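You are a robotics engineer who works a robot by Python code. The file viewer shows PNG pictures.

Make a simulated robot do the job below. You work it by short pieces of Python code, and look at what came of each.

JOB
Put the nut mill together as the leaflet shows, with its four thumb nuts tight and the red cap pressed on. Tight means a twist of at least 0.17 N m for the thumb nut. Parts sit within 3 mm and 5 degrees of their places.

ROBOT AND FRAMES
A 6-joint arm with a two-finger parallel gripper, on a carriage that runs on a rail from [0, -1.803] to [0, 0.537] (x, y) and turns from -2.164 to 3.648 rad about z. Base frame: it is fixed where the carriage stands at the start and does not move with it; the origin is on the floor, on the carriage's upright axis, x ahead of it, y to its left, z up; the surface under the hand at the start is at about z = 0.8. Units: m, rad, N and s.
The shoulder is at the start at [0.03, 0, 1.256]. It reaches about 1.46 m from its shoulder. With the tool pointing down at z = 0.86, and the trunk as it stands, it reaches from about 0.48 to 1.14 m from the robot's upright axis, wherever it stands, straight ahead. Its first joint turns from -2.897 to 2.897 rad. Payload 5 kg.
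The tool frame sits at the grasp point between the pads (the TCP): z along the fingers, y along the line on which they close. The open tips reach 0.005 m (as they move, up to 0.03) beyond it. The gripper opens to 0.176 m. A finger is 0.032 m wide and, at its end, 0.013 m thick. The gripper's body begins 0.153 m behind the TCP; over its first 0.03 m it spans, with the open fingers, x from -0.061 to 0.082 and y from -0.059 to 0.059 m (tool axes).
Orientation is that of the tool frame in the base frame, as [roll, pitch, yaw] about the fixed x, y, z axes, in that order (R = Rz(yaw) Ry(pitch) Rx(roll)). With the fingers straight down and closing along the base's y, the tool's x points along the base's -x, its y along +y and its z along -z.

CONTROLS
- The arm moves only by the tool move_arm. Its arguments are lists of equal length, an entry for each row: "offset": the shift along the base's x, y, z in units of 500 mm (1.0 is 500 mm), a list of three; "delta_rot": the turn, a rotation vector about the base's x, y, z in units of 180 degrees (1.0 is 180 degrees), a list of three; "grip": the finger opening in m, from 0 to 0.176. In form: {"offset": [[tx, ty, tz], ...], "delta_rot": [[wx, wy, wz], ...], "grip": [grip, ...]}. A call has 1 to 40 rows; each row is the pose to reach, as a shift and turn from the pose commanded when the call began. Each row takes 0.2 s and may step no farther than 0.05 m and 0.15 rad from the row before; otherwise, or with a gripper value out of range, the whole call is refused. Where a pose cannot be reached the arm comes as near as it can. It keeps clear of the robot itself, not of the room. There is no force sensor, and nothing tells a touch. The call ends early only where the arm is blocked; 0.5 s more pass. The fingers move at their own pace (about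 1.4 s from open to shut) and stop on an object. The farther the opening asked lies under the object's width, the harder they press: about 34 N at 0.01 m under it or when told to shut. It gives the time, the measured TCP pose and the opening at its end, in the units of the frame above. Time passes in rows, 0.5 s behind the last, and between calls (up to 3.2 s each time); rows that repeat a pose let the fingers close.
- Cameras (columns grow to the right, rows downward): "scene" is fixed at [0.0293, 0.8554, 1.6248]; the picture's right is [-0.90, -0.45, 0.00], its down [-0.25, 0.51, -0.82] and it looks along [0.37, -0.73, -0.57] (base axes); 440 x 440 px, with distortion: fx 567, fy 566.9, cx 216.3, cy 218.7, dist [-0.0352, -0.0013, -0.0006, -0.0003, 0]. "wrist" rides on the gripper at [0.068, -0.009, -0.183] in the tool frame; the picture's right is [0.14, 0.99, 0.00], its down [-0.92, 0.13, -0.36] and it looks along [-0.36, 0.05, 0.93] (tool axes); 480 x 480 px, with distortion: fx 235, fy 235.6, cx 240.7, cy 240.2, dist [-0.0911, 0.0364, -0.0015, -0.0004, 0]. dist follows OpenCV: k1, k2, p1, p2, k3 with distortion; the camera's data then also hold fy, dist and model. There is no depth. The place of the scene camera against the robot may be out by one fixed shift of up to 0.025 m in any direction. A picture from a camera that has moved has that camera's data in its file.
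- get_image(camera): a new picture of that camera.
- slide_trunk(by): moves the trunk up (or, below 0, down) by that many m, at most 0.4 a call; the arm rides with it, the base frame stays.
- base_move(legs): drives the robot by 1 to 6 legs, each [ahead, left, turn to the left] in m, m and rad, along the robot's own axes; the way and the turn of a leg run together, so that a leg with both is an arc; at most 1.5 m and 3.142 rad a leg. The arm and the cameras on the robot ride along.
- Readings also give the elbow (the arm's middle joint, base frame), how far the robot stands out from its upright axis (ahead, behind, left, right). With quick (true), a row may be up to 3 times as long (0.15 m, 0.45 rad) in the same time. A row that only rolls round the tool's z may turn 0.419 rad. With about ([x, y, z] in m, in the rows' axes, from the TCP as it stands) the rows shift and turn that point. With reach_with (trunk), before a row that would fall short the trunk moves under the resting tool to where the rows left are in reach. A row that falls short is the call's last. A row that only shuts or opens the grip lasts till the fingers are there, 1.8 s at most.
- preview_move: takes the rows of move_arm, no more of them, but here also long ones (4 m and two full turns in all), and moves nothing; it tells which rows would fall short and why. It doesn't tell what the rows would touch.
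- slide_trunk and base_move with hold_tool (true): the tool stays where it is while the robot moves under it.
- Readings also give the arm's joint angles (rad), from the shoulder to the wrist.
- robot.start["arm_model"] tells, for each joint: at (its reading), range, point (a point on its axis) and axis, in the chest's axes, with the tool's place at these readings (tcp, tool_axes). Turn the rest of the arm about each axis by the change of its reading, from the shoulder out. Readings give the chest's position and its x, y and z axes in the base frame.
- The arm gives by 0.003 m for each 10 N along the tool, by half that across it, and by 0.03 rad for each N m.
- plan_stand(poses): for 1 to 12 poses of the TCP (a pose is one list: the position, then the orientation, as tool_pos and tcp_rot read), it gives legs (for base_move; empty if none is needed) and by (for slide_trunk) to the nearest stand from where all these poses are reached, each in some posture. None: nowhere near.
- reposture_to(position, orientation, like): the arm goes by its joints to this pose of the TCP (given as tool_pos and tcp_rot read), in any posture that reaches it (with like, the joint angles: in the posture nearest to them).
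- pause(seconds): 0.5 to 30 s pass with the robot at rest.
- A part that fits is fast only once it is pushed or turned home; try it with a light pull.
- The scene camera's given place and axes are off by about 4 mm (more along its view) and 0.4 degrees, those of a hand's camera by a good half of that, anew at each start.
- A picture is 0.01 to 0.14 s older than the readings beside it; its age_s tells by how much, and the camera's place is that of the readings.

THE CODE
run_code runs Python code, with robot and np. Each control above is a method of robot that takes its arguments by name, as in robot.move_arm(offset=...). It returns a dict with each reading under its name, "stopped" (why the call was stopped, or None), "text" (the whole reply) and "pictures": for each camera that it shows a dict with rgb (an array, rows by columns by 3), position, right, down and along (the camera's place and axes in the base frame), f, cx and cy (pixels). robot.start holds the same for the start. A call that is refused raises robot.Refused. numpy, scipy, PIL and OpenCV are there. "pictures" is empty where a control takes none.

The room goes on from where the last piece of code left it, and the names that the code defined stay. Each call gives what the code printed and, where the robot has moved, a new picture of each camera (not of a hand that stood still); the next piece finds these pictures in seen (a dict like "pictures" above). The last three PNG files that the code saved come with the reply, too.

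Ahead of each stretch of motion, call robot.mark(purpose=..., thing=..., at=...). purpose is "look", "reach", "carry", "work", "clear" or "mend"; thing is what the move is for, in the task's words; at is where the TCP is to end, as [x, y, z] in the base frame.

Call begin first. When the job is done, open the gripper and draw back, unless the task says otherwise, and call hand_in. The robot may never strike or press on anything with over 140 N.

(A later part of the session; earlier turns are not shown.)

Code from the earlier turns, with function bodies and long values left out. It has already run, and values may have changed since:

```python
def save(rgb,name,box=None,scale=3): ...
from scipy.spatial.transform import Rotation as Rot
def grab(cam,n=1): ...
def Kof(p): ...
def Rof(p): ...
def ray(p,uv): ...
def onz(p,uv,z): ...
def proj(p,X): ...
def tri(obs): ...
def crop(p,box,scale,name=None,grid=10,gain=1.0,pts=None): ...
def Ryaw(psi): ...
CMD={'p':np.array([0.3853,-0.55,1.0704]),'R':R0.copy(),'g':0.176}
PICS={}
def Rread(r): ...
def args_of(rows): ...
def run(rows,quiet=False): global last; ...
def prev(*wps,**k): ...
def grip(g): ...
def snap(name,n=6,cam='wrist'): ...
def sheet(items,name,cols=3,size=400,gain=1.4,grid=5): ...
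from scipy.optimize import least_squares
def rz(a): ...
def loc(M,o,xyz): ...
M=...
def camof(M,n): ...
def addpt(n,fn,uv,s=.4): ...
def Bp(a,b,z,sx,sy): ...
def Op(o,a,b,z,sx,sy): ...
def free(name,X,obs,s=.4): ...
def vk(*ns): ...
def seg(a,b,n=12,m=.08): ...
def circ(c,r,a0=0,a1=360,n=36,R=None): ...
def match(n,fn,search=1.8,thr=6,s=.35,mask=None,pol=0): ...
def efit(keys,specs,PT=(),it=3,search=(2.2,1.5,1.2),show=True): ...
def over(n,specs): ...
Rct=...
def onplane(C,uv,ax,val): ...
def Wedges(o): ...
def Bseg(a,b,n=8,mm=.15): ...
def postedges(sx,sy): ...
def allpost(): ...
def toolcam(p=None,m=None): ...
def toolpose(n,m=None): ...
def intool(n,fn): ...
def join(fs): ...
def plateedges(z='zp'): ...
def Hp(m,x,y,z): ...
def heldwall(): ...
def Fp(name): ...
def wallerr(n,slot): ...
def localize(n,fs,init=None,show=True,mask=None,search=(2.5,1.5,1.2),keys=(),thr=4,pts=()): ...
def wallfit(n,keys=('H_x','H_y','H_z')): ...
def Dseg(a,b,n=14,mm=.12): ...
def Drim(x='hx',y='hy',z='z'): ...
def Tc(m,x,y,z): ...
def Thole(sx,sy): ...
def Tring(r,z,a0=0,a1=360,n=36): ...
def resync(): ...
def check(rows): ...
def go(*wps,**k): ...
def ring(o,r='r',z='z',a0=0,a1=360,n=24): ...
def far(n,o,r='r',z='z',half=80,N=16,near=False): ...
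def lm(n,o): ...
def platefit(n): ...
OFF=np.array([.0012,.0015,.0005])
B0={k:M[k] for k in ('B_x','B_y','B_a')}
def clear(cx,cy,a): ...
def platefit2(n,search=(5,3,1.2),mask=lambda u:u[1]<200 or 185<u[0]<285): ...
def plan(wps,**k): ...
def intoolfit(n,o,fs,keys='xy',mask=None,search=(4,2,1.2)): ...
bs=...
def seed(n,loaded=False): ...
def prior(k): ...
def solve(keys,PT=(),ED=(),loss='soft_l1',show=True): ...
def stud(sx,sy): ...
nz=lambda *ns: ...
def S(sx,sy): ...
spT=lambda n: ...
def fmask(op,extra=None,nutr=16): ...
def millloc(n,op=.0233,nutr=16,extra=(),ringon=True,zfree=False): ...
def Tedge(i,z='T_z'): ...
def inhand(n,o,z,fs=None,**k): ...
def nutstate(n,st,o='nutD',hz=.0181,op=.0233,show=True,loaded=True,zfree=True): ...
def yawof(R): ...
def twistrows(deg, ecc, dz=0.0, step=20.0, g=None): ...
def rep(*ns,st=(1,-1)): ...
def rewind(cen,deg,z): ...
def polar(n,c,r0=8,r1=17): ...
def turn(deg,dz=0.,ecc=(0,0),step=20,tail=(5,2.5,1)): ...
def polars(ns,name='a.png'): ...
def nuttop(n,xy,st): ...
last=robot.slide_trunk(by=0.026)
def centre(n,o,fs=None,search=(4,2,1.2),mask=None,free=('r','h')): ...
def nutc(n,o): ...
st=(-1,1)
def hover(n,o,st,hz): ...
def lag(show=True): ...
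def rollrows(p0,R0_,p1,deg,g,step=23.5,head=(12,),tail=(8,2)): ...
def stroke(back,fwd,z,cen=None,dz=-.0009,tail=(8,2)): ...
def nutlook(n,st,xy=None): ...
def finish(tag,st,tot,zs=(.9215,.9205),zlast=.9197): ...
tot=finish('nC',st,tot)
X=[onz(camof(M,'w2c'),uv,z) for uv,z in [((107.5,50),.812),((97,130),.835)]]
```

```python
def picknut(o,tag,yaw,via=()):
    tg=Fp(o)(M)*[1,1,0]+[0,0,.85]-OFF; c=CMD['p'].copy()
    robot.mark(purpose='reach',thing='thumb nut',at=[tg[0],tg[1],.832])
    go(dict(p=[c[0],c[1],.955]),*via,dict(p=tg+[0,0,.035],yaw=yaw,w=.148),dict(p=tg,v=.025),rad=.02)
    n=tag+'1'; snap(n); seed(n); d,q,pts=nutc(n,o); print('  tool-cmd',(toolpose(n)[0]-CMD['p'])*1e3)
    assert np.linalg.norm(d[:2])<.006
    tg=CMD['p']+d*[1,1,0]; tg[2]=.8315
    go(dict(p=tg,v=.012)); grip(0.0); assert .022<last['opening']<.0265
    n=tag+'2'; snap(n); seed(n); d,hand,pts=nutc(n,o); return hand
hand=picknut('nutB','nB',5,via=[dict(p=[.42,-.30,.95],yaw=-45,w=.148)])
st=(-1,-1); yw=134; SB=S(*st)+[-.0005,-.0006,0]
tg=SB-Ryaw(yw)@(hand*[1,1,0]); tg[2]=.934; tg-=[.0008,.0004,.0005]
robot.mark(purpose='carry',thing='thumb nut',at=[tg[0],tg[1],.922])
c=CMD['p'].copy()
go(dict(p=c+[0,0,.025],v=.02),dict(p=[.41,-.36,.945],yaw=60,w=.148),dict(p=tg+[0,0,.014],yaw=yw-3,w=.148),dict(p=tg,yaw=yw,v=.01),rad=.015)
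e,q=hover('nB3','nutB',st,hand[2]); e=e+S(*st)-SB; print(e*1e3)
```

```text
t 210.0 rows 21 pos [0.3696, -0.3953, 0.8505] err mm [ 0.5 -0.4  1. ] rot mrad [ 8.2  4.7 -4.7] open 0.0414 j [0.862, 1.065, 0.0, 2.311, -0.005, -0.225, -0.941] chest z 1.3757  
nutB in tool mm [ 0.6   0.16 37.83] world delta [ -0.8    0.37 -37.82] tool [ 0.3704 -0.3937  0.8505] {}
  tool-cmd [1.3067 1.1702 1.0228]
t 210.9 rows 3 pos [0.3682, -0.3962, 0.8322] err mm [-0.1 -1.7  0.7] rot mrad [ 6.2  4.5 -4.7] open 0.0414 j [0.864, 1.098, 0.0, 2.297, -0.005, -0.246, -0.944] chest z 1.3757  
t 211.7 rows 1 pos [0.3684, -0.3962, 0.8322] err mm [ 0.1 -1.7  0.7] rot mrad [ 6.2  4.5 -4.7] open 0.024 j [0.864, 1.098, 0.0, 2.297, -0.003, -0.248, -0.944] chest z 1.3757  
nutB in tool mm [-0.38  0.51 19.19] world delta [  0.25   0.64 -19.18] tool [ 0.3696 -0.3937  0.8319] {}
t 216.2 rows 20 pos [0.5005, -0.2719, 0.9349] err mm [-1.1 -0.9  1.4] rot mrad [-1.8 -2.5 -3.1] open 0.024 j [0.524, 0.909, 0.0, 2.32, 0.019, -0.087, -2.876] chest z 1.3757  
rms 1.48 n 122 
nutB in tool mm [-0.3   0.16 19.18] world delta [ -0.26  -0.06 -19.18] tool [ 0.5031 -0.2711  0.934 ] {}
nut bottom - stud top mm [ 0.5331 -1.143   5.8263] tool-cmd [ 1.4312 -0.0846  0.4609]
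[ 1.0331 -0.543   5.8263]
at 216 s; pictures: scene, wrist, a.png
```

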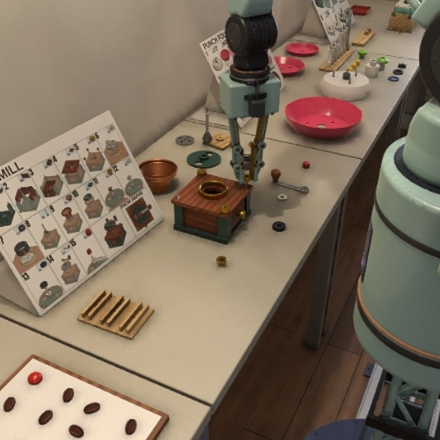

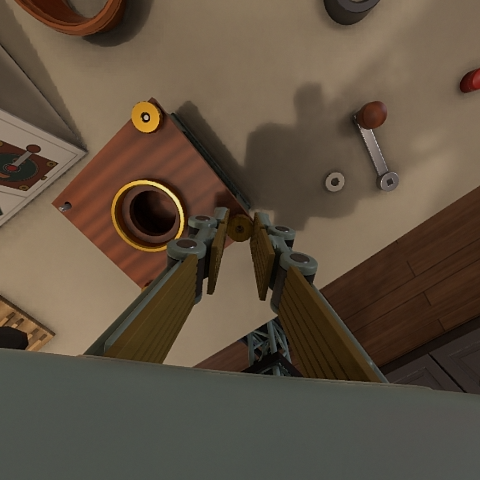

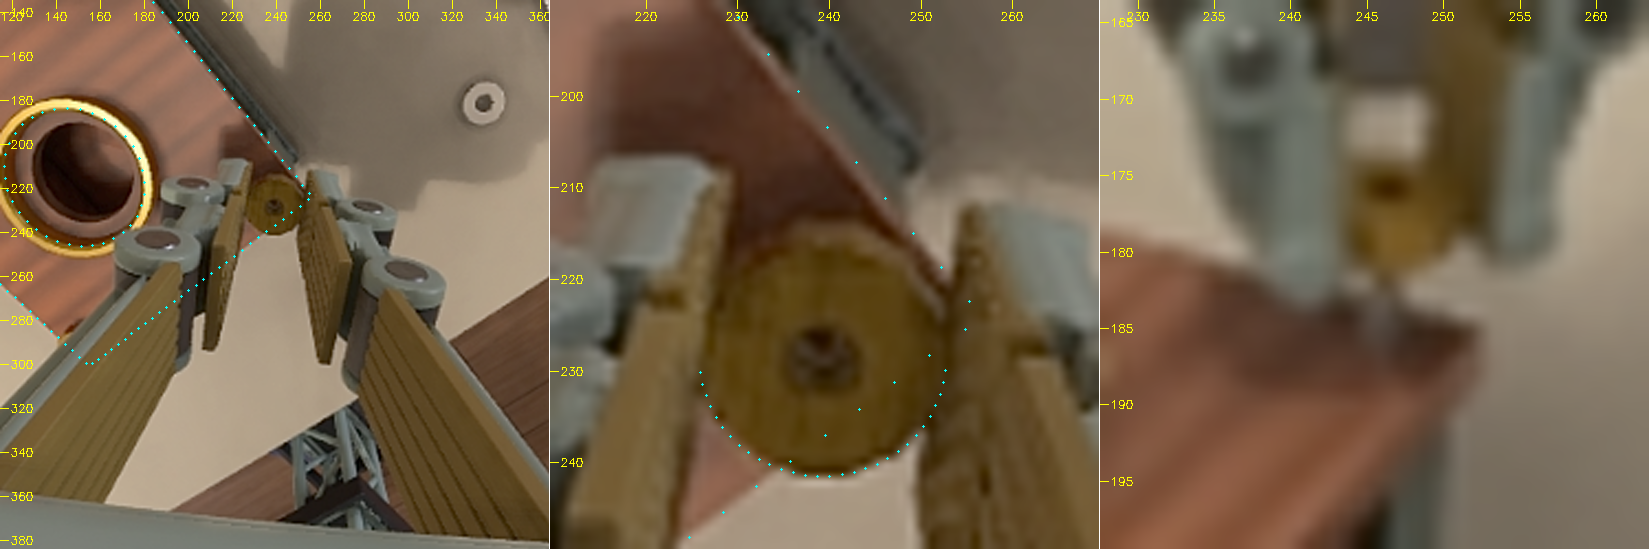

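```python
def basecheck():
    PICS['scX']=grab('scene',10); Bk={k:M[k] for k in B0}; out=[]
    for s_ in ('sc4','scX'):
        M.update(B0 if s_=='sc4' else Bk); efit(['B_x','B_y','B_a'],[(s_,join(bs))],search=(1.5,1.2,1),show=False); out.append(np.array([M[k] for k in B0]))
    M.update(Bk); d=out[1]-out[0]; print('base from its first place: mm',(d[:2]*1e3).round(1),'deg',np.degrees(d[2]).round(2))
basecheck()
c=CMD['p']-e*[1,1,0]*.85
go(dict(p=c+[0,0,-.003],v=.003),dict(p=c+[0,0,-.012],v=.003),rad=.001)
e,q=hover('nB4','nutB',st,hand[2])
```

```text
base from its first place: mm [2.  1.3] deg 1.06
t 217.5 rows 5 pos [0.5008, -0.2717, 0.9248] err mm [ 0.1 -1.2  3.3] rot mrad [-0.3 -1.1 -3.1] open 0.023 j [0.522, 0.929, 0.0, 2.316, 0.014, -0.103, -2.871] chest z 1.3758  
rms 1.46 n 125 
nutB in tool mm [-1.28  0.26 19.18] world delta [ -1.03   0.69 -19.19] tool [ 0.5029 -0.2703  0.9229] {}
nut bottom - stud top mm [-0.375   0.4188 -5.248 ] tool-cmd [2.1913 0.2133 1.3876]
at 218 s; pictures: scene, wrist, a.png
```

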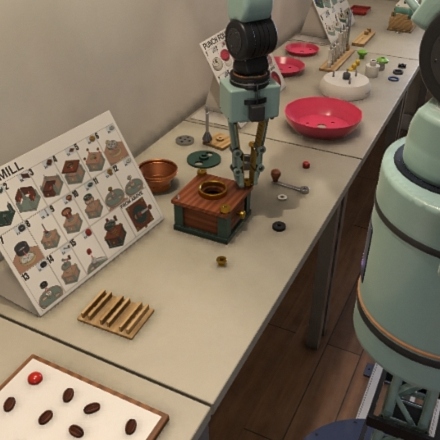

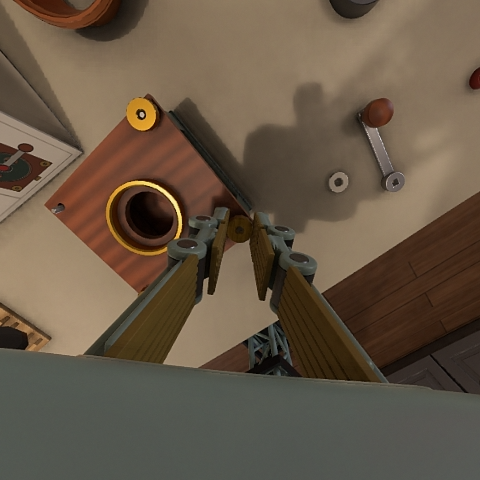

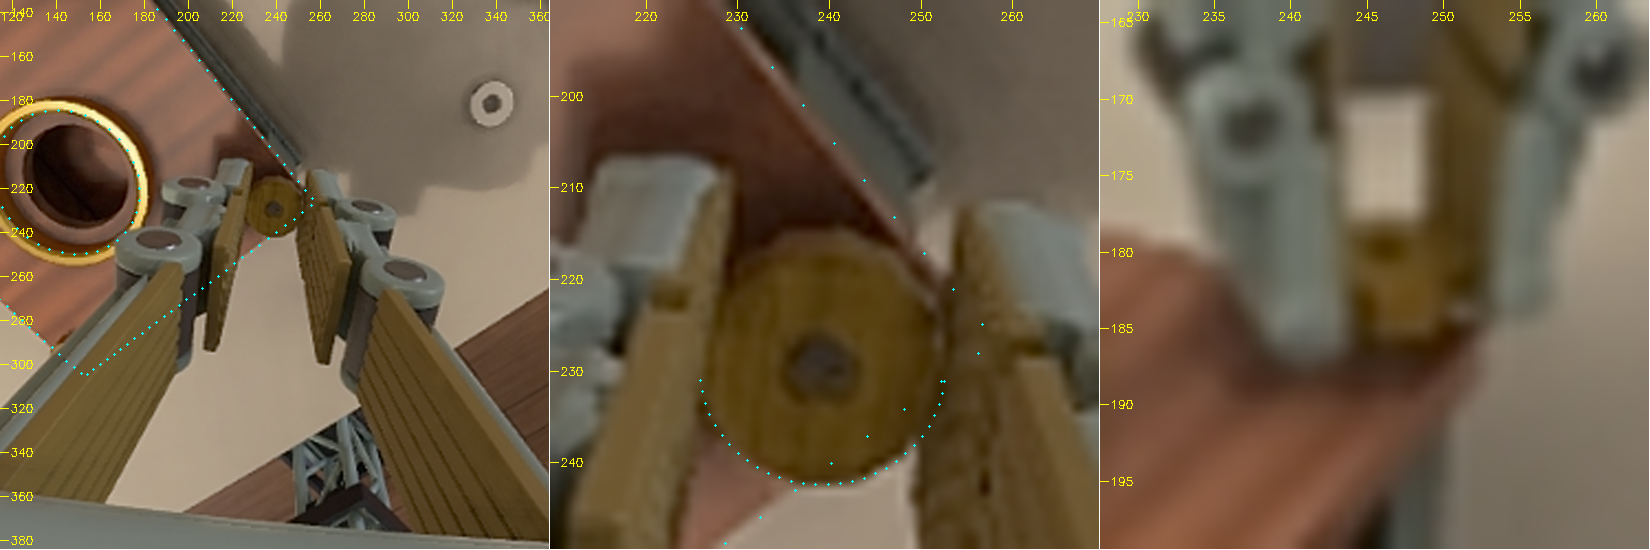

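```python
robot.mark(purpose='work',thing='thumb nut',at=[CMD['p'][0],CMD['p'][1],.919])
ecc=np.array([-.001,0,0]); cenB=CMD['p']+CMD['R']@ecc
L=turn(-326,ecc=ecc,step=23,tail=(8,2)); tot=326; nutlook('nB5',st,SB[:2])
L=stroke(326,328,.9225,cen=cenB); tot+=328; nutlook('nB6',st,SB[:2])
```

```text
t 221.9 rows 16 pos [0.5008, -0.2715, 0.9244] err mm [-0.2 -1.5  2.9] rot mrad [-6.8  4.5 -4.5] open 0.023 j [0.517, 0.93, 0.0, 2.314, 0.068, -0.103, 2.77] chest z 1.3757  
  lag mrad cam -4.2 read -4.5 joints -3.6
nB5 nut top z 905.2 side 0.43 tool-nut [ 1.0649  0.5253 21.347 ]
  tool-cmd [ 1.8 -0.1  1.8]
t 231.7 rows 34 pos [0.5002, -0.2706, 0.9222] err mm [ 0.1 -0.8  0.6] rot mrad [-2.5 -7.6 -7.7] open 0.023 j [0.522, 0.932, 0.0, 2.323, -0.009, -0.119, 2.882] chest z 1.3757  
  lag mrad cam -9.0 read -7.7 joints -9.1
nB6 nut top z 903.7 side 0.36 tool-nut [-0.3424  0.5654 19.9143]
  tool-cmd [ 1.4 -0.3  0.3]
at 232 s; pictures: scene, wrist
```

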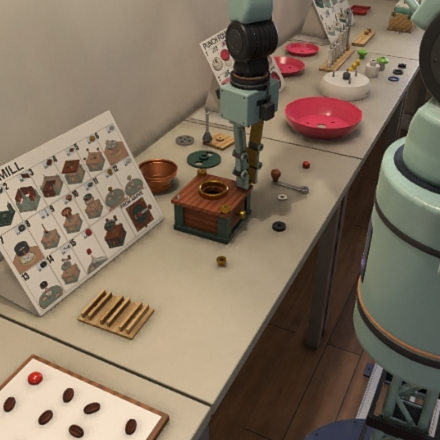

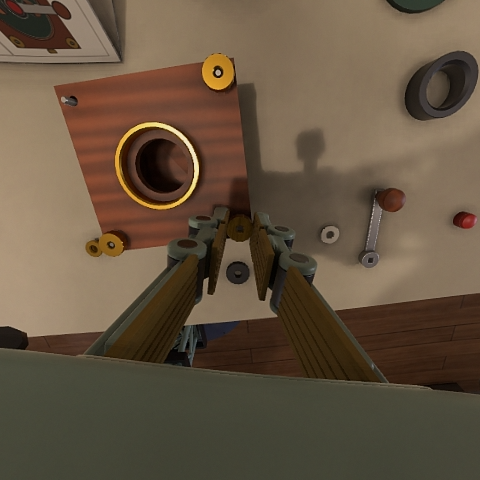

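```python
tot=finish('nB',st,tot)
```

```text
t 241.4 rows 35 pos [0.4995, -0.2714, 0.9207] err mm [-0.6 -1.6  0.1] rot mrad [-1.8  3.5  3.3] open 0.023 j [0.52, 0.934, 0.0, 2.316, 0.037, -0.106, 2.829] chest z 1.3757  
  lag mrad cam 0.3 read 3.3 joints 0.1
nB982 nut top z 903.6 side 0.02 tool-nut [-0.4947  0.4012 19.4481]
  tool-cmd [ 1.8 -0.3  0.8]
t 251.4 rows 35 pos [0.4991, -0.2703, 0.9204] err mm [-1.  -0.5  0.8] rot mrad [-1.3  5.5 -5.6] open 0.023 j [0.52, 0.935, 0.0, 2.314, 0.045, -0.103, 2.829] chest z 1.3757  
  lag mrad cam -6.4 read -5.6 joints -7.8
nB1310 nut top z 903.3 side 0.13 tool-nut [-0.8012  0.3738 18.3416]
  tool-cmd [ 1.4 -0.3  0.7]
t 259.3 rows 28 pos [0.4993, -0.2706, 0.92] err mm [-0.8 -0.8  0.7] rot mrad [  0.4 -18.8  -3.3] open 0.0244 j [0.527, 0.937, 0.0, 2.327, -0.073, -0.138, -0.173] chest z 1.3757  
  lag mrad cam -3.1 read -3.3 joints -2.4
t 260.6 rows 5 pos [0.5005, -0.2699, 0.9195] err mm [ 0.4 -0.1  0.3] rot mrad [5.6 0.3 5.6] open 0.0234 j [0.524, 0.937, 0.0, 2.316, -0.044, -0.108, 0.564] chest z 1.377  
  lag mrad cam 3.2 read 5.6 joints 2.9
t 261.9 rows 5 pos [0.5003, -0.2705, 0.9205] err mm [ 0.2 -0.7  1.4] rot mrad [ 5.4 -7.1 -0.5] open 0.0234 j [0.525, 0.937, 0.0, 2.32, -0.066, -0.117, 1.356] chest z 1.377  
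  lag mrad cam 1.2 read -0.5 joints -0.3
t 263.3 rows 5 pos [0.5002, -0.2699, 0.9196] err mm [ 0.1 -0.1  0.6] rot mrad [-0.6 -3.9  9.5] open 0.0235 j [0.522, 0.937, 0.0, 2.32, -0.017, -0.119, 2.07] chest z 1.377  
  lag mrad cam 9.5 read 9.5 joints 8.0
nB1592 nut top z 901.0 side 0.58 tool-nut [-0.3059  1.1636 17.1502]
  tool-cmd [1.9 0.5 0.2]
total 1592 lag 0.008993920220840654
at 263 s; pictures: scene, wrist
```

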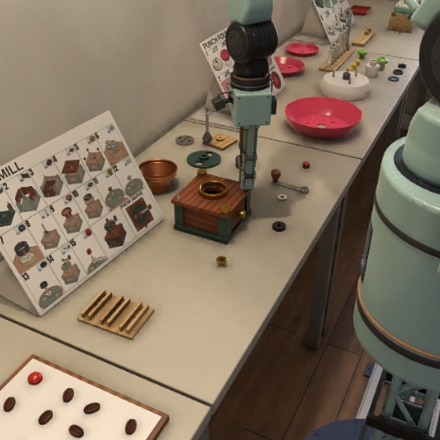

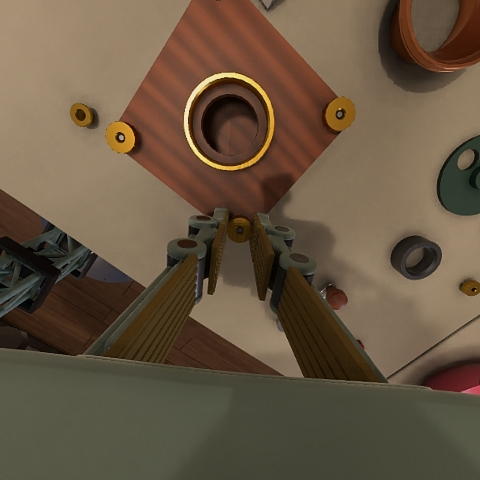

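```python
L=turn(-24,step=12,tail=(5,2,1)); tot+=24; nutlook('nB9',st,SB[:2])
sheet([(PICS[n],(240,228),18) for n in ('nD22','nC1594','nB1592','nB9')],'a.png',cols=4,size=400,gain=1.8)
```

```text
t 264.7 rows 5 pos [0.5002, -0.27, 0.9197] err mm [ 0.1 -0.2  0.7] rot mrad [-4.9  8.4 10.4] open 0.0235 j [0.518, 0.937, 0.0, 2.313, 0.073, -0.105, 2.403] chest z 1.377  
  lag mrad cam 7.7 read 10.4 joints 8.4
nB9 nut top z 900.3 side 0.58 tool-nut [ 0.7861  1.0582 17.5852]
  tool-cmd [2.5 0.2 0.6]
at 265 s; pictures: scene, wrist, a.png
```

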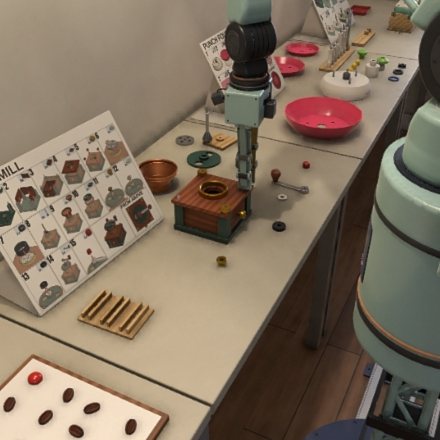

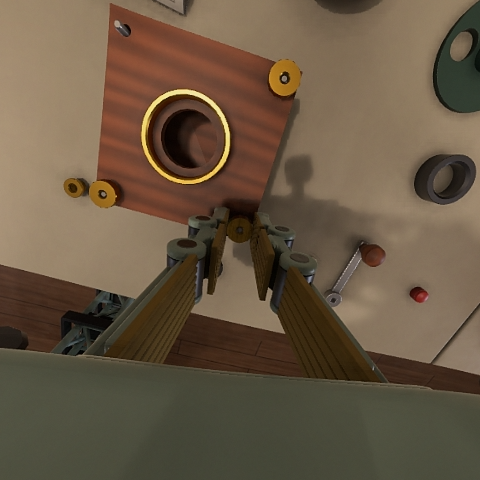

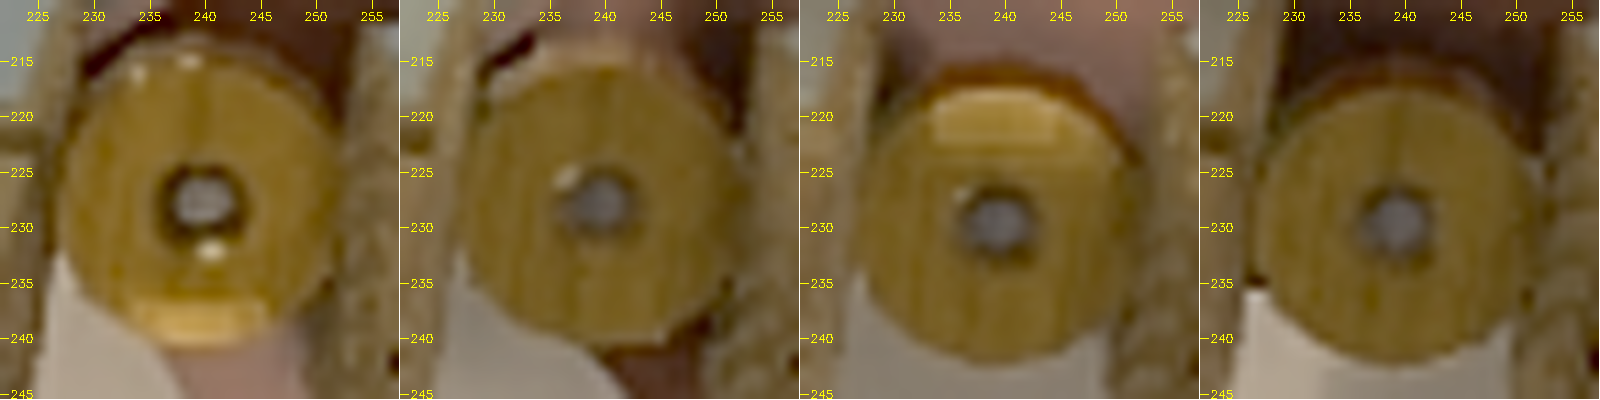

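```python
rows=rollrows(CMD['p']+[0,0,.003],CMD['R'],CMD['p']+[0,0,.003],-28,0.0,step=7,head=(3,),tail=(3,1))
assert check(rows); run(rows); L=lag(); tot+=28; nutlook('nB10',st,SB[:2])
sheet([(PICS[n],(240,228),18) for n in ('nB1592','nB9','nB10')],'a.png',cols=3,size=500,gain=1.8)
```

```text
t 266.1 rows 6 pos [0.501, -0.2714, 0.9206] err mm [ 0.9 -1.6 -1.4] rot mrad [-4.1 -0.7  9.1] open 0.0248 j [0.52, 0.935, 0.0, 2.318, 0.024, -0.115, 2.937] chest z 1.377  
  lag mrad cam 9.6 read 9.1 joints 9.8
nB10 nut top z 900.6 side 0.15 tool-nut [ 1.2182  0.024  18.3979]
  tool-cmd [ 3.  -0.8 -1.6]
at 266 s; pictures: scene, wrist, a.png
```

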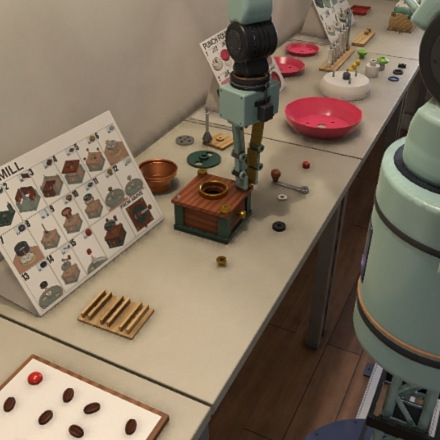

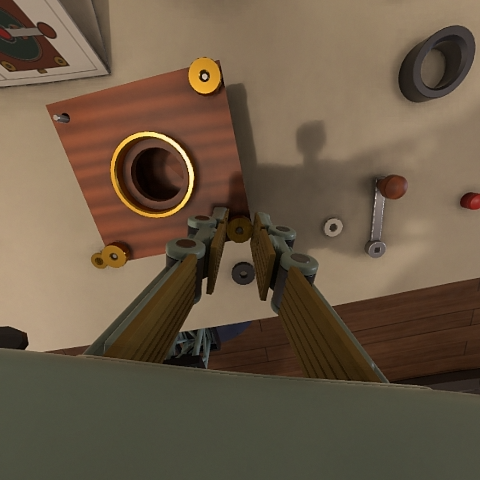

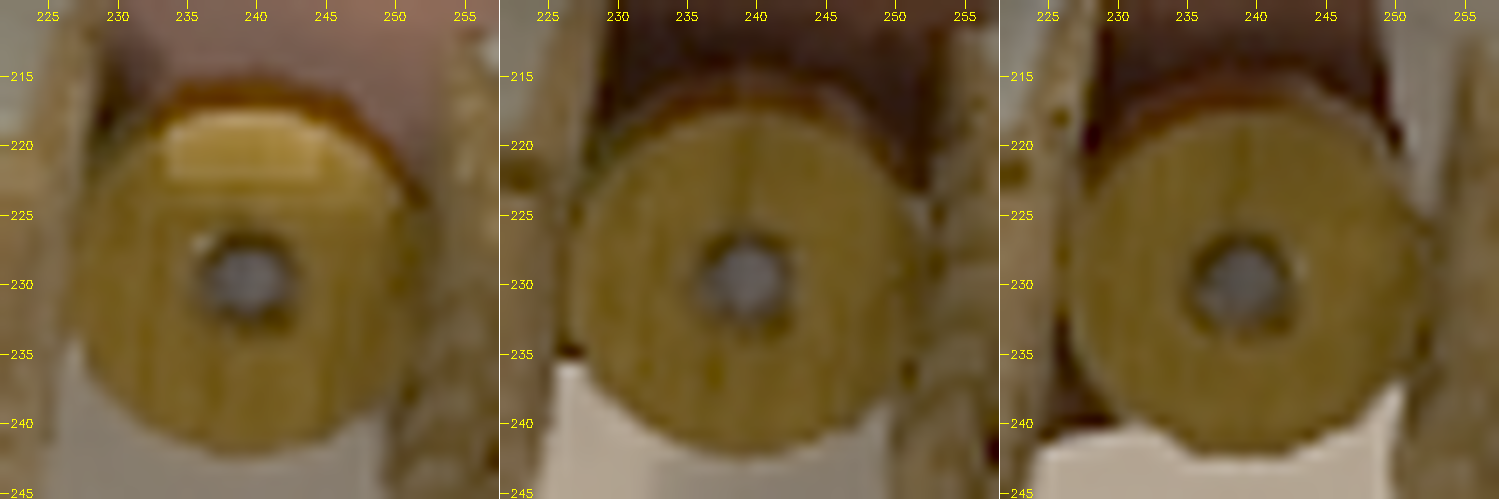

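```python
robot.mark(purpose='clear',thing='thumb nut',at=[CMD['p'][0],CMD['p'][1],.955])
grip(.042); lag(); print(yawof(CMD['R']))
tg=Fp('nutA')(M)*[1,1,0]+[0,0,.855]-OFF; c=CMD['p'].copy()
robot.mark(purpose='reach',thing='thumb nut',at=[tg[0],tg[1],.832])
go(dict(p=[c[0],c[1],.955]),dict(p=[.57,-.45,.95],yaw=-105,w=.148),dict(p=tg+[0,0,.04],yaw=-15,w=.148),dict(p=tg,v=.025),rad=.02)
n='nA1'; p=snap(n); seed(n); d,q,pts=centre(n,'nutA',search=(6,3,1.2)); d,q,pts=nutc(n,'nutA')
sheet([(p,(240,225),30,pts),(p,(270,290),100)],'a.png',cols=2,size=700)
```

```text
t 266.7 rows 1 pos [0.4997, -0.2706, 0.9225] err mm [-0.4 -0.8  0.5] rot mrad [-2.8 -0.1  0.1] open 0.0422 j [0.52, 0.932, 0.0, 2.32, 0.024, -0.112, 2.946] chest z 1.377  
  lag mrad cam -1.4 read 0.1 joints 0.8
159.99999999999997
t 272.9 rows 27 pos [0.6397, -0.63, 0.855] err mm [-0.4 -0.2  0.5] rot mrad [5.2 1.7 0.2] open 0.0415 j [0.805, 1.18, 0.0, 1.47, 0.005, 0.497, -0.546] chest z 1.377  
nutA in tool mm [ 1.75  2.27 42.48] world delta [ -1.16   2.89 -42.46] tool [ 0.6409 -0.6289  0.8552] {'nutA_r': np.float64(12.5), 'nutA_h': np.float64(3.6)}
nutA in tool mm [ 1.41  2.39 42.48] world delta [ -0.8    2.91 -42.46] tool [ 0.6409 -0.6289  0.8552] {}
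at 273 s; pictures: scene, wrist, a.png
```

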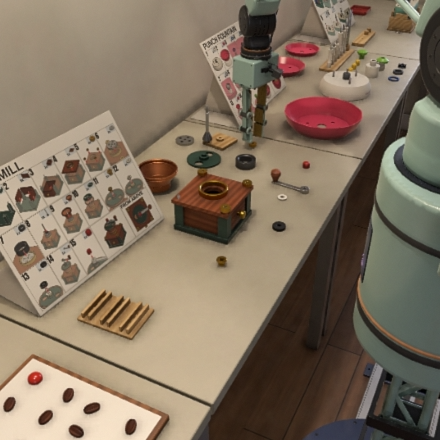

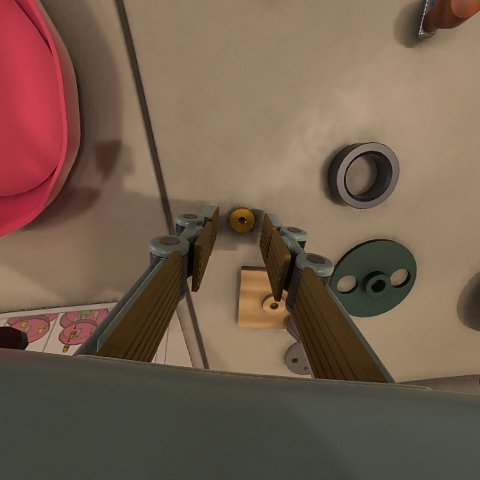

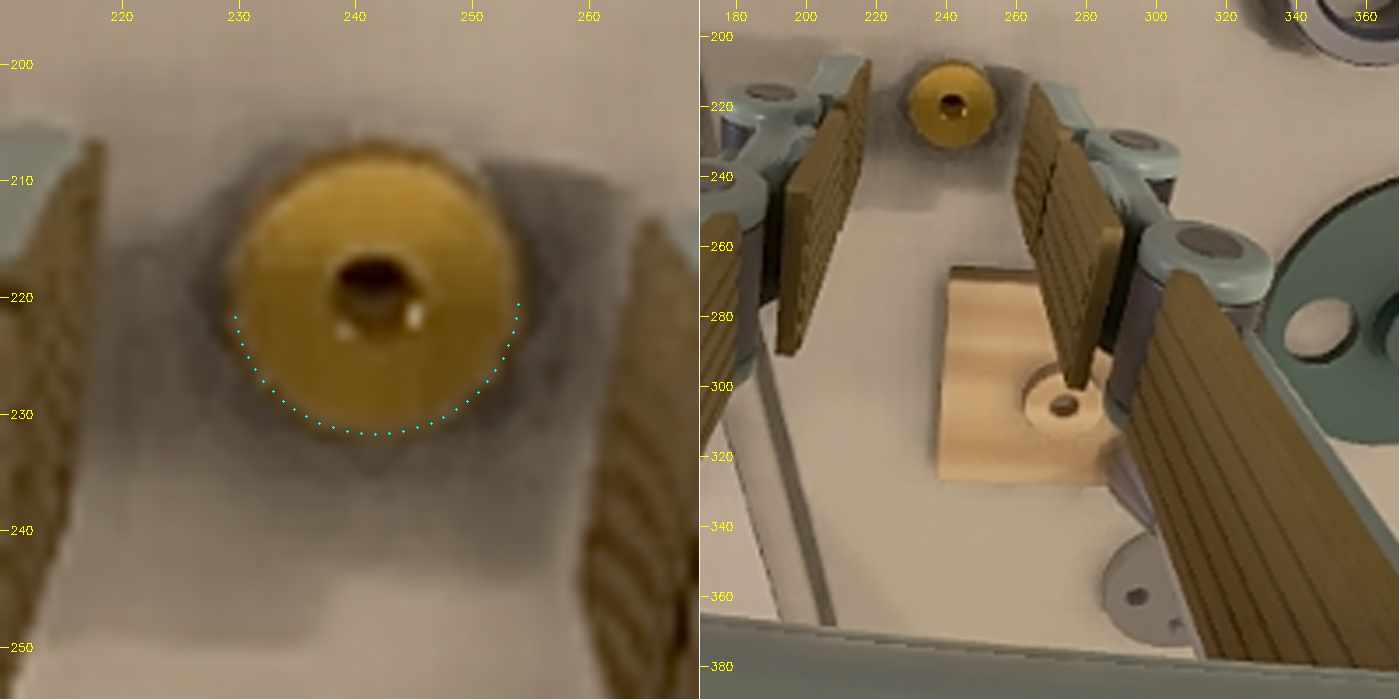

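```python
tg=CMD['p']+d*[1,1,0]; tg[2]=.8315
go(dict(p=tg,v=.012)); grip(0.0); assert .022<last['opening']<.0265
n='nA2'; snap(n); seed(n); d,hand,pts=nutc(n,'nutA')
st=(1,1); yw=150; SA=S(*st)+[.0002,-.0003,0]
tg=SA-Ryaw(yw)@(hand*[1,1,0]); tg[2]=.934; tg-=[.0012,.0002,.0005]
robot.mark(purpose='carry',thing='thumb nut',at=[tg[0],tg[1],.922])
c=CMD['p'].copy()
go(dict(p=c+[0,0,.03],v=.02),dict(p=[.63,-.52,.95],yaw=35,w=.148),dict(p=tg+[0,0,.018],yaw=yw-3,w=.148),dict(p=tg,yaw=yw,v=.01),rad=.015)
e,q=hover('nA3','nutA',st,hand[2]); e=e+S(*st)-SA; print(e*1e3); basecheck()
```

```text
t 273.9 rows 3 pos [0.6413, -0.6279, 0.8319] err mm [ 2.  -1.   0.4] rot mrad [ 5.2  1.7 -1.8] open 0.0415 j [0.801, 1.21, 0.0, 1.461, 0.005, 0.476, -0.541] chest z 1.377  
t 274.6 rows 1 pos [0.6412, -0.6279, 0.8323] err mm [ 1.9 -1.   0.8] rot mrad [ 5.2  1.7 -1.8] open 0.0249 j [0.801, 1.21, 0.0, 1.459, 0.005, 0.478, -0.541] chest z 1.377  
nutA in tool mm [ 0.62  0.46 19.56] world delta [ -0.52   0.7  -19.56] tool [ 0.6413 -0.6262  0.8323] {}
t 280.1 rows 25 pos [0.6215, -0.1419, 0.9345] err mm [-0.9 -0.2  1. ] rot mrad [-2.1  3.5 -3.4] open 0.0249 j [0.236, 0.918, 0.0, 2.18, -0.073, 0.045, -2.777] chest z 1.377  
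rms 1.54 n 108 
nutA in tool mm [ 0.89  0.48 19.56] world delta [  0.54  -0.88 -19.56] tool [ 0.6231 -0.1409  0.9341] {}
nut bottom - stud top mm [-0.0353  0.1139  5.5645] tool-cmd [0.7325 0.7979 0.578 ]
[-0.2353  0.4139  5.5645]
base from its first place: mm [1.2 0.7] deg 0.67
at 280 s; pictures: scene, wrist, a.png
```

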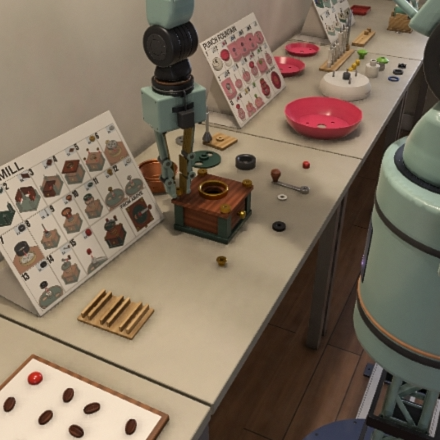

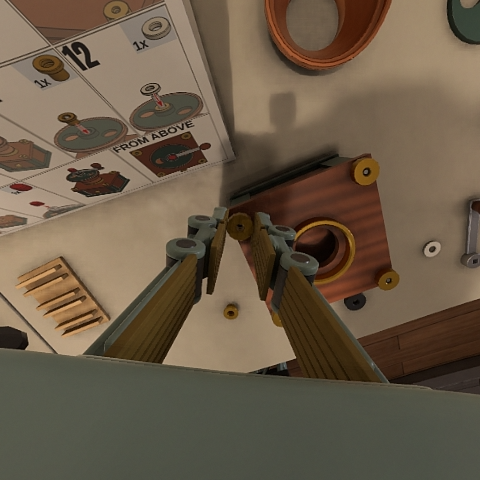

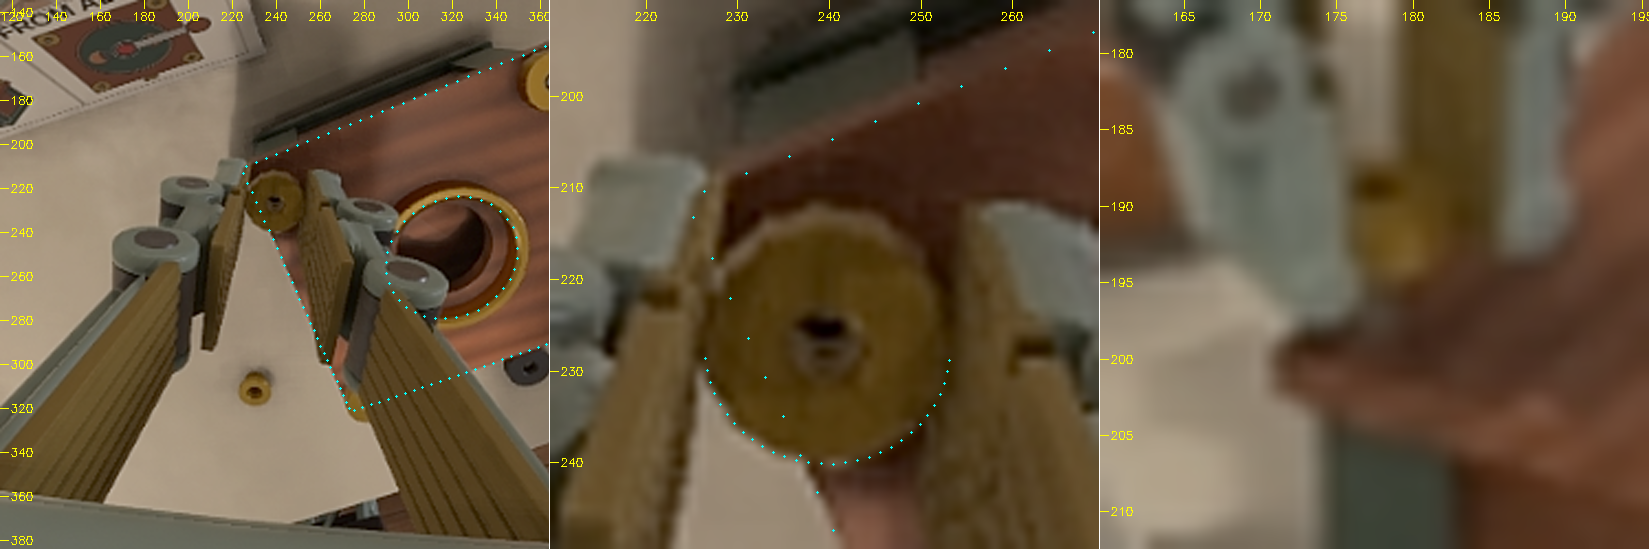

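```python
c=CMD['p']-e*[1,1,0]*.85
go(dict(p=c+[0,0,-.003],v=.003),dict(p=c+[0,0,-.012],v=.003),rad=.001)
e,q=hover('nA4','nutA',st,hand[2])
```

```text
t 281.4 rows 5 pos [0.6223, -0.1441, 0.9249] err mm [-0.3 -2.   3.4] rot mrad [ 0.1  3.4 -3.4] open 0.0249 j [0.237, 0.935, 0.0, 2.175, -0.061, 0.035, -2.789] chest z 1.3771  
rms 1.48 n 111 
nutA in tool mm [ 1.14  0.33 19.56] world delta [  0.74  -0.85 -19.56] tool [ 0.6232 -0.142   0.9235] {}
nut bottom - stud top mm [ 0.21   -0.9223 -5.02  ] tool-cmd [0.6235 0.0648 1.9933]
at 281 s; pictures: scene, wrist, a.png
```

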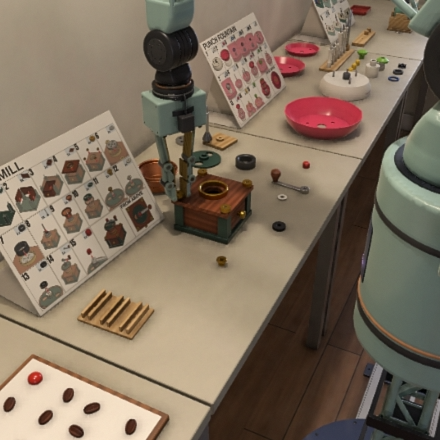

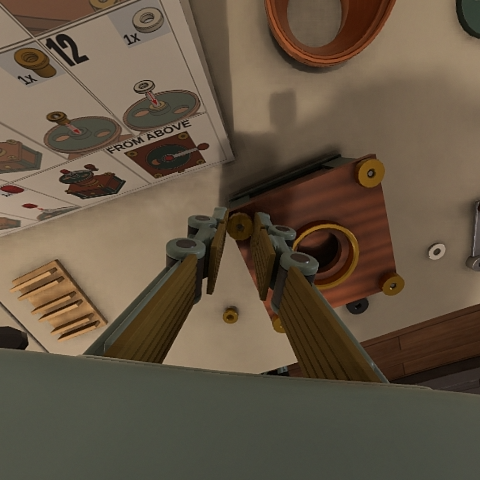

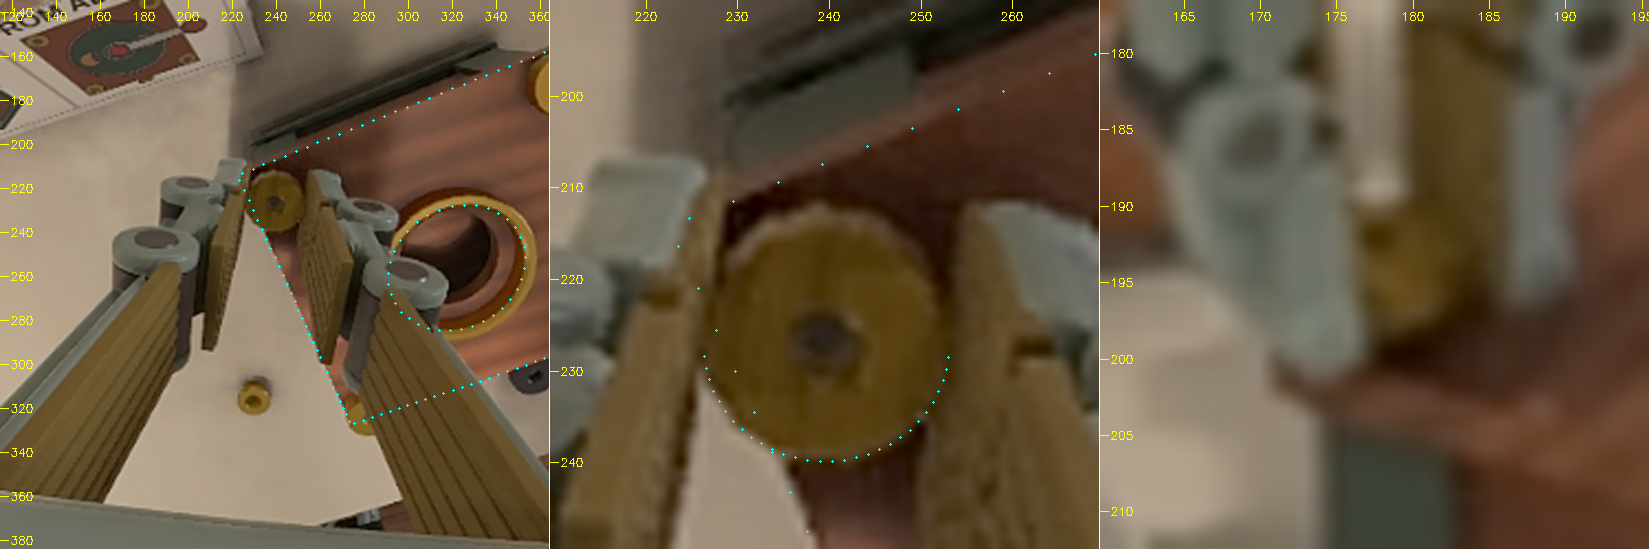

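```python
robot.mark(purpose='work',thing='thumb nut',at=[CMD['p'][0],CMD['p'][1],.919])
ecc=np.array([.001,0,0]); cenA=CMD['p']+CMD['R']@ecc
L=turn(-324,ecc=ecc,step=23,tail=(8,2)); tot=324; nutlook('nA5',st,SA[:2])
L=stroke(324,326,.9225,cen=cenA); tot+=326; nutlook('nA6',st,SA[:2])
```

```text
t 285.9 rows 16 pos [0.6213, -0.1443, 0.9235] err mm [-1.2 -1.6  2. ] rot mrad [ -7.3 -12.8  -0.8] open 0.0244 j [0.236, 0.951, 0.0, 2.18, 1.251, -0.005, 1.552] chest z 1.3851  
  lag mrad cam -0.6 read -0.8 joints -2.1
nA5 nut top z 903.9 side -1.49 tool-nut [-1.1261 -1.2749 19.339 ]
  tool-cmd [ 0.3 -0.8 -0.2]
would fall short: row 2, 9, 10, 12 (row 2: the arm can't take that pose from this posture; short by 0.001 m and 0.209 rad; another posture of the arm reaches the last pose; with reach_with the robot looks for a place from which the rows are in reach)
Traceback (most recent call last):
  File "code88", line 5, in <module>
    L=stroke(324,326,.9225,cen=cenA); tot+=326; nutlook('nA6',st,SA[:2])
  File "code76", line 17, in stroke
    assert len(rows)<=40 and check(rows); run(rows); return lag()
           ^^^^^^^^^^^^^^^^^^^^^^^^^^^^^
AssertionError
at 286 s; pictures: scene, wrist
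```

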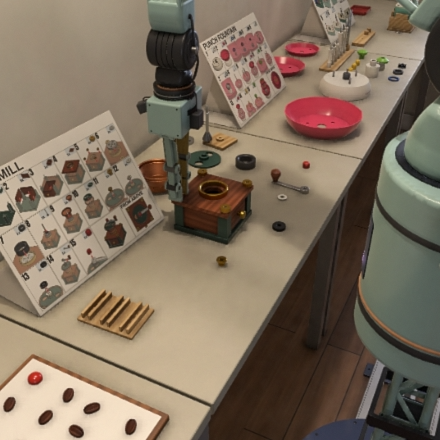

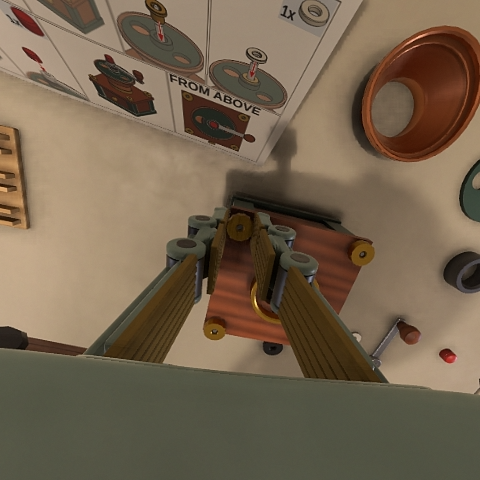

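```python
print(last['text'])
p0=CMD['p'].copy(); Rc=CMD['R']
def pv(rows,tag): print(tag,'->',robot.preview_move(**args_of(rows))['text'][:330])
for step,head in ((23.5,(12,)),(8,(4,)),(15,(6,))):
    pv(rollrows(p0,Rc,p0,200,.035,step=step,head=head,tail=(5,)),f'roll {step}')
for dz in (.003,.01,.03):
    pv([(p0+[0,0,dz*k/4],Rc,.035) for k in range(1,5)],f'up {dz}')
    pv(rollrows(p0,Rc,p0+[0,0,dz],200,.035,step=8,head=(4,),tail=(5,)),f'roll8 up {dz}')
pv(rollrows(p0,Rc,p0,-60,0.0,step=20,head=(10,),tail=(5,)),'on cw')
```

```text
time: 285.9
tool_pos: [0.6213, -0.1443, 0.9235]
tcp_rot: [3.133, -0.012, 0.104]
opening: 0.0244
joint angles: [0.236, 0.951, 0.0, 2.18, 1.251, -0.005, 1.552]
elbow: [0.571, -0.1302, 1.7251]
joints allow a turn about the tool's z of: [0.524, -6.283]
trunk travel left (down, up): [-0.346, 0.004]
robot x, y, heading: [0.0016, -0.0017, -0.001]
stands out: [0.708, 0.247, 0.767, 2.033]
chest position: [-0.0007, 0.0012, 1.3851]
chest axes: [[1.0, -0.0002, 0.0001], [0.0002, 1.0, -0.0001], [-0.0001, 0.0001, 1.0]]
roll 23.5 -> would fall short: row 1, 8, 9 (row 1: the arm can't take that pose from this posture; short by 0.001 m and 0.209 rad; another posture of the arm reaches the last pose; with reach_with the robot looks for a place from which the rows are in reach)
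roll 8 -> would fall short: row 1, 2, 22, 23, 24 (row 1: the arm can't take that pose from this posture; short by 0.001 m and 0.07 rad; another posture of the arm reaches the last pose; with reach_with the robot looks for a place from which the rows are in reach)
roll 15 -> would fall short: row 1, 2, 13, 14 (row 1: the arm can't take that pose from this posture; short by 0.001 m and 0.105 rad; another posture of the arm reaches the last pose; with reach_with the robot looks for a place from which the rows are in reach)
up 0.003 -> every row is in reach
roll8 up 0.003 -> would fall short: row 1, 2, 22, 23, 24 (row 1: the arm can't take that pose from this posture; short by 0.001 m and 0.07 rad; another posture of the arm reaches the last pose; with reach_with the robot looks for a place from which the rows are in reach)
up 0.01 -> would fall short: row 1, 2, 3, 4 (row 1: the arm can't take that pose from this posture; short by 0.004 m and 0.017 rad; another posture of the arm reaches the last pose; with reach_with the robot looks for a place from which the rows are in reach)
roll8 up 0.01 -> would fall short: row 1, 2, 21, 22, 23, 24, 25, 26 (row 1: the arm can't take that pose from this posture; short by 0.002 m and 0.07 rad; another posture of the arm reaches the last pose; with reach_with the robot looks for a place from which the rows are in reach)
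up 0.03 -> would fall short: row 1, 2, 3, 4 (row 1: the arm can't take that pose from this posture; short by 0.009 m and 0.017 rad; another posture of the arm reaches the last pose; with reach_with the robot looks for a place from which the rows are in reach)
roll8 up 0.03 -> would fall short: row 1, 2, 21, 22, 23, 24, 25, 26 (row 1: the arm can't take that pose from this posture; short by 0.002 m and 0.07 rad; another posture of the arm reaches the last pose; with reach_with the robot looks for a place from which the rows are in reach)
on cw -> would fall short: row 1 (row 1: the arm can't take that pose from this posture; short by 0.001 m and 0.175 rad; another posture of the arm reaches the last pose; with reach_with the robot looks for a place from which the rows are in reach)
at 286 s; pictures: scene, wrist
```

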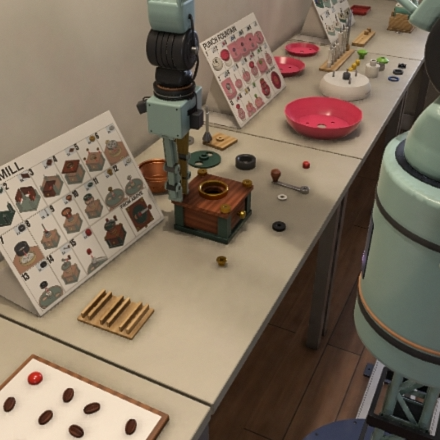

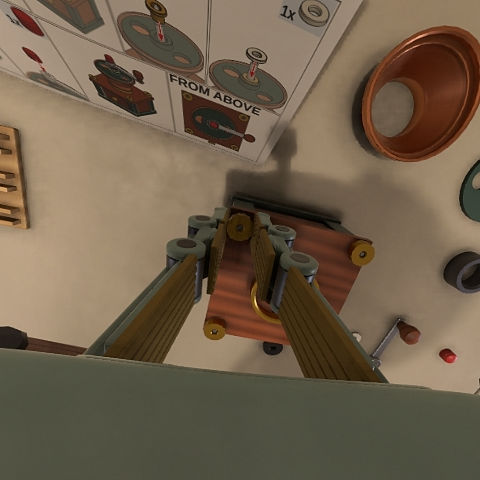

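```python
robot.mark(purpose='work',thing='thumb nut',at=[CMD['p'][0],CMD['p'][1],.9225])
grip(.046)
last=robot.slide_trunk(by=-0.04,hold_tool=True); print(last['text'])
print(np.array(last['tool_pos'])-CMD['p'],Rot.from_matrix(Rread(last)@CMD['R'].T).as_rotvec())
```

```text
t 286.9 rows 1 pos [0.6218, -0.1435, 0.9252] err mm [-0.7 -0.8  3.7] rot mrad [ -5.3 -12.6  -0.8] open 0.0451 j [0.236, 0.949, 0.0, 2.182, 1.251, -0.003, 1.552] chest z 1.385  
time: 287.3
tool_pos: [0.6217, -0.1435, 0.9252]
tcp_rot: [3.135, -0.012, 0.104]
opening: 0.0451
joint angles: [0.236, 0.949, 0.0, 2.182, 1.251, -0.003, 1.552]
elbow: [0.5676, -0.1287, 1.7269]
out of reach, approached as far as the arm can: row 1
trunk travel left (down, up): [-0.352, -0.003]
robot x, y, heading: [0.0016, -0.0017, -0.001]
stands out: [0.708, 0.247, 0.767, 2.033]
chest position: [-0.0005, 0.0011, 1.385]
chest axes: [[1.0, 0.0, 0.0], [0.0, 1.0, 0.0], [0.0, 0.0, 1.0]]
[-0.0008 -0.0008  0.0037] [-0.0053 -0.0126 -0.0008]
at 287 s; pictures: scene, wrist
```

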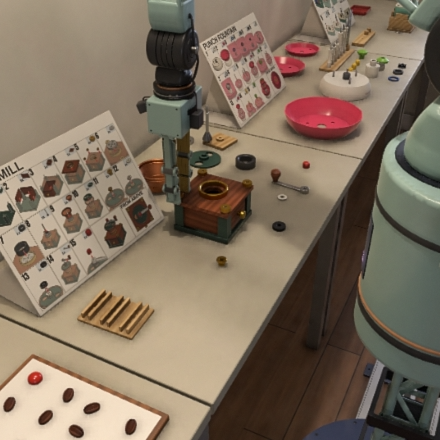

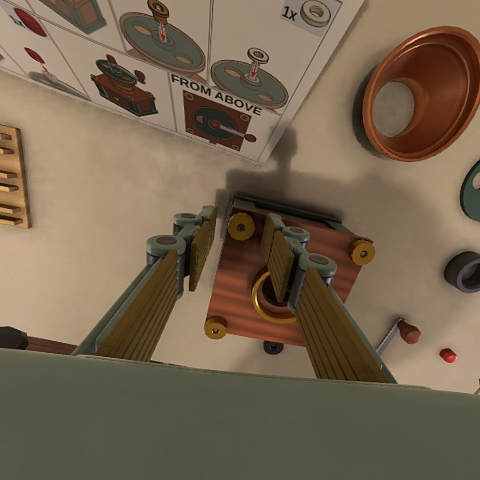

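```python
AM=robot.start['arm_model']
def fk(j,chest):
    T=np.eye(4)
    for i in range(7):
        ax=np.array(AM['axis'][i],float)
        if not ax.any(): continue
        ax/=np.linalg.norm(ax); R=Rot.from_rotvec(ax*(j[i]-AM['at'][i])).as_matrix(); pt=np.array(AM['point'][i]); A=np.eye(4); A[:3,:3]=R; A[:3,3]=pt-R@pt; T=T@A
    return T[:3,:3]@np.array(AM['tcp'])+T[:3,3]+chest, T[:3,:3]@np.array(AM['tool_axes']).T
j0=np.array(last['joint angles']); ch=np.array(last['chest position']); pf,Rf=fk(j0,ch); print(pf,last['tool_pos'],Rot.from_matrix(Rf@Rread(last).T).as_rotvec())
def ikw(p,w,seedj):
    f=lambda x:fk([x[0],x[1],0,x[2],*w],ch)[0]-p
    x=least_squares(f,seedj[[0,1,3]]).x; return np.array([x[0],x[1],0,x[2],*w])
CMDold=dict(CMD)
def jpath(ws,dzs):
    rows=[]
    for w_,dz in zip(ws,dzs):
        j=ikw(pf+[0,0,dz],w_,j0); p_,R_=fk(j,ch); rows.append((CMD['p']+p_-pf,R_@Rf.T@CMD['R'],.046))
    return rows
CMD['p']=np.array(last['tool_pos']); CMD['R']=Rread(last)
for j5 in (.03,.06,.1):
  for N in (6,10):
    ws=[(1.251,j5/2,1.552),(1.251,j5,1.552)]+[(1.251*(1-k/N),j5,1.552+1.251*k/N-.1*k) for k in range(1,N+1)]
    rows=jpath(ws,np.linspace(0,.006,len(ws))); print(np.degrees(np.arccos(-rows[1][1][2,2])).round(1),np.degrees(np.arccos(-rows[-1][1][2,2])).round(1),end=' ')
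    try: pv(rows,f'{j5} {N}')
    except robot.Refused as e: print(e)
```

```text
[ 0.6205 -0.1421  0.924 ] [0.6217, -0.1435, 0.9252] [-0.0001  0.002  -0.0014]
1.7 0.1 0.03 6 -> every row is in reach
1.7 0.2 0.03 10 -> every row is in reach
3.3 1.1 0.06 6 -> every row is in reach
3.3 1.2 0.06 10 -> every row is in reach
5.5 2.5 0.1 6 -> every row is in reach
5.5 2.6 0.1 10 -> every row is in reach
at 287 s; pictures: scene, wrist
```

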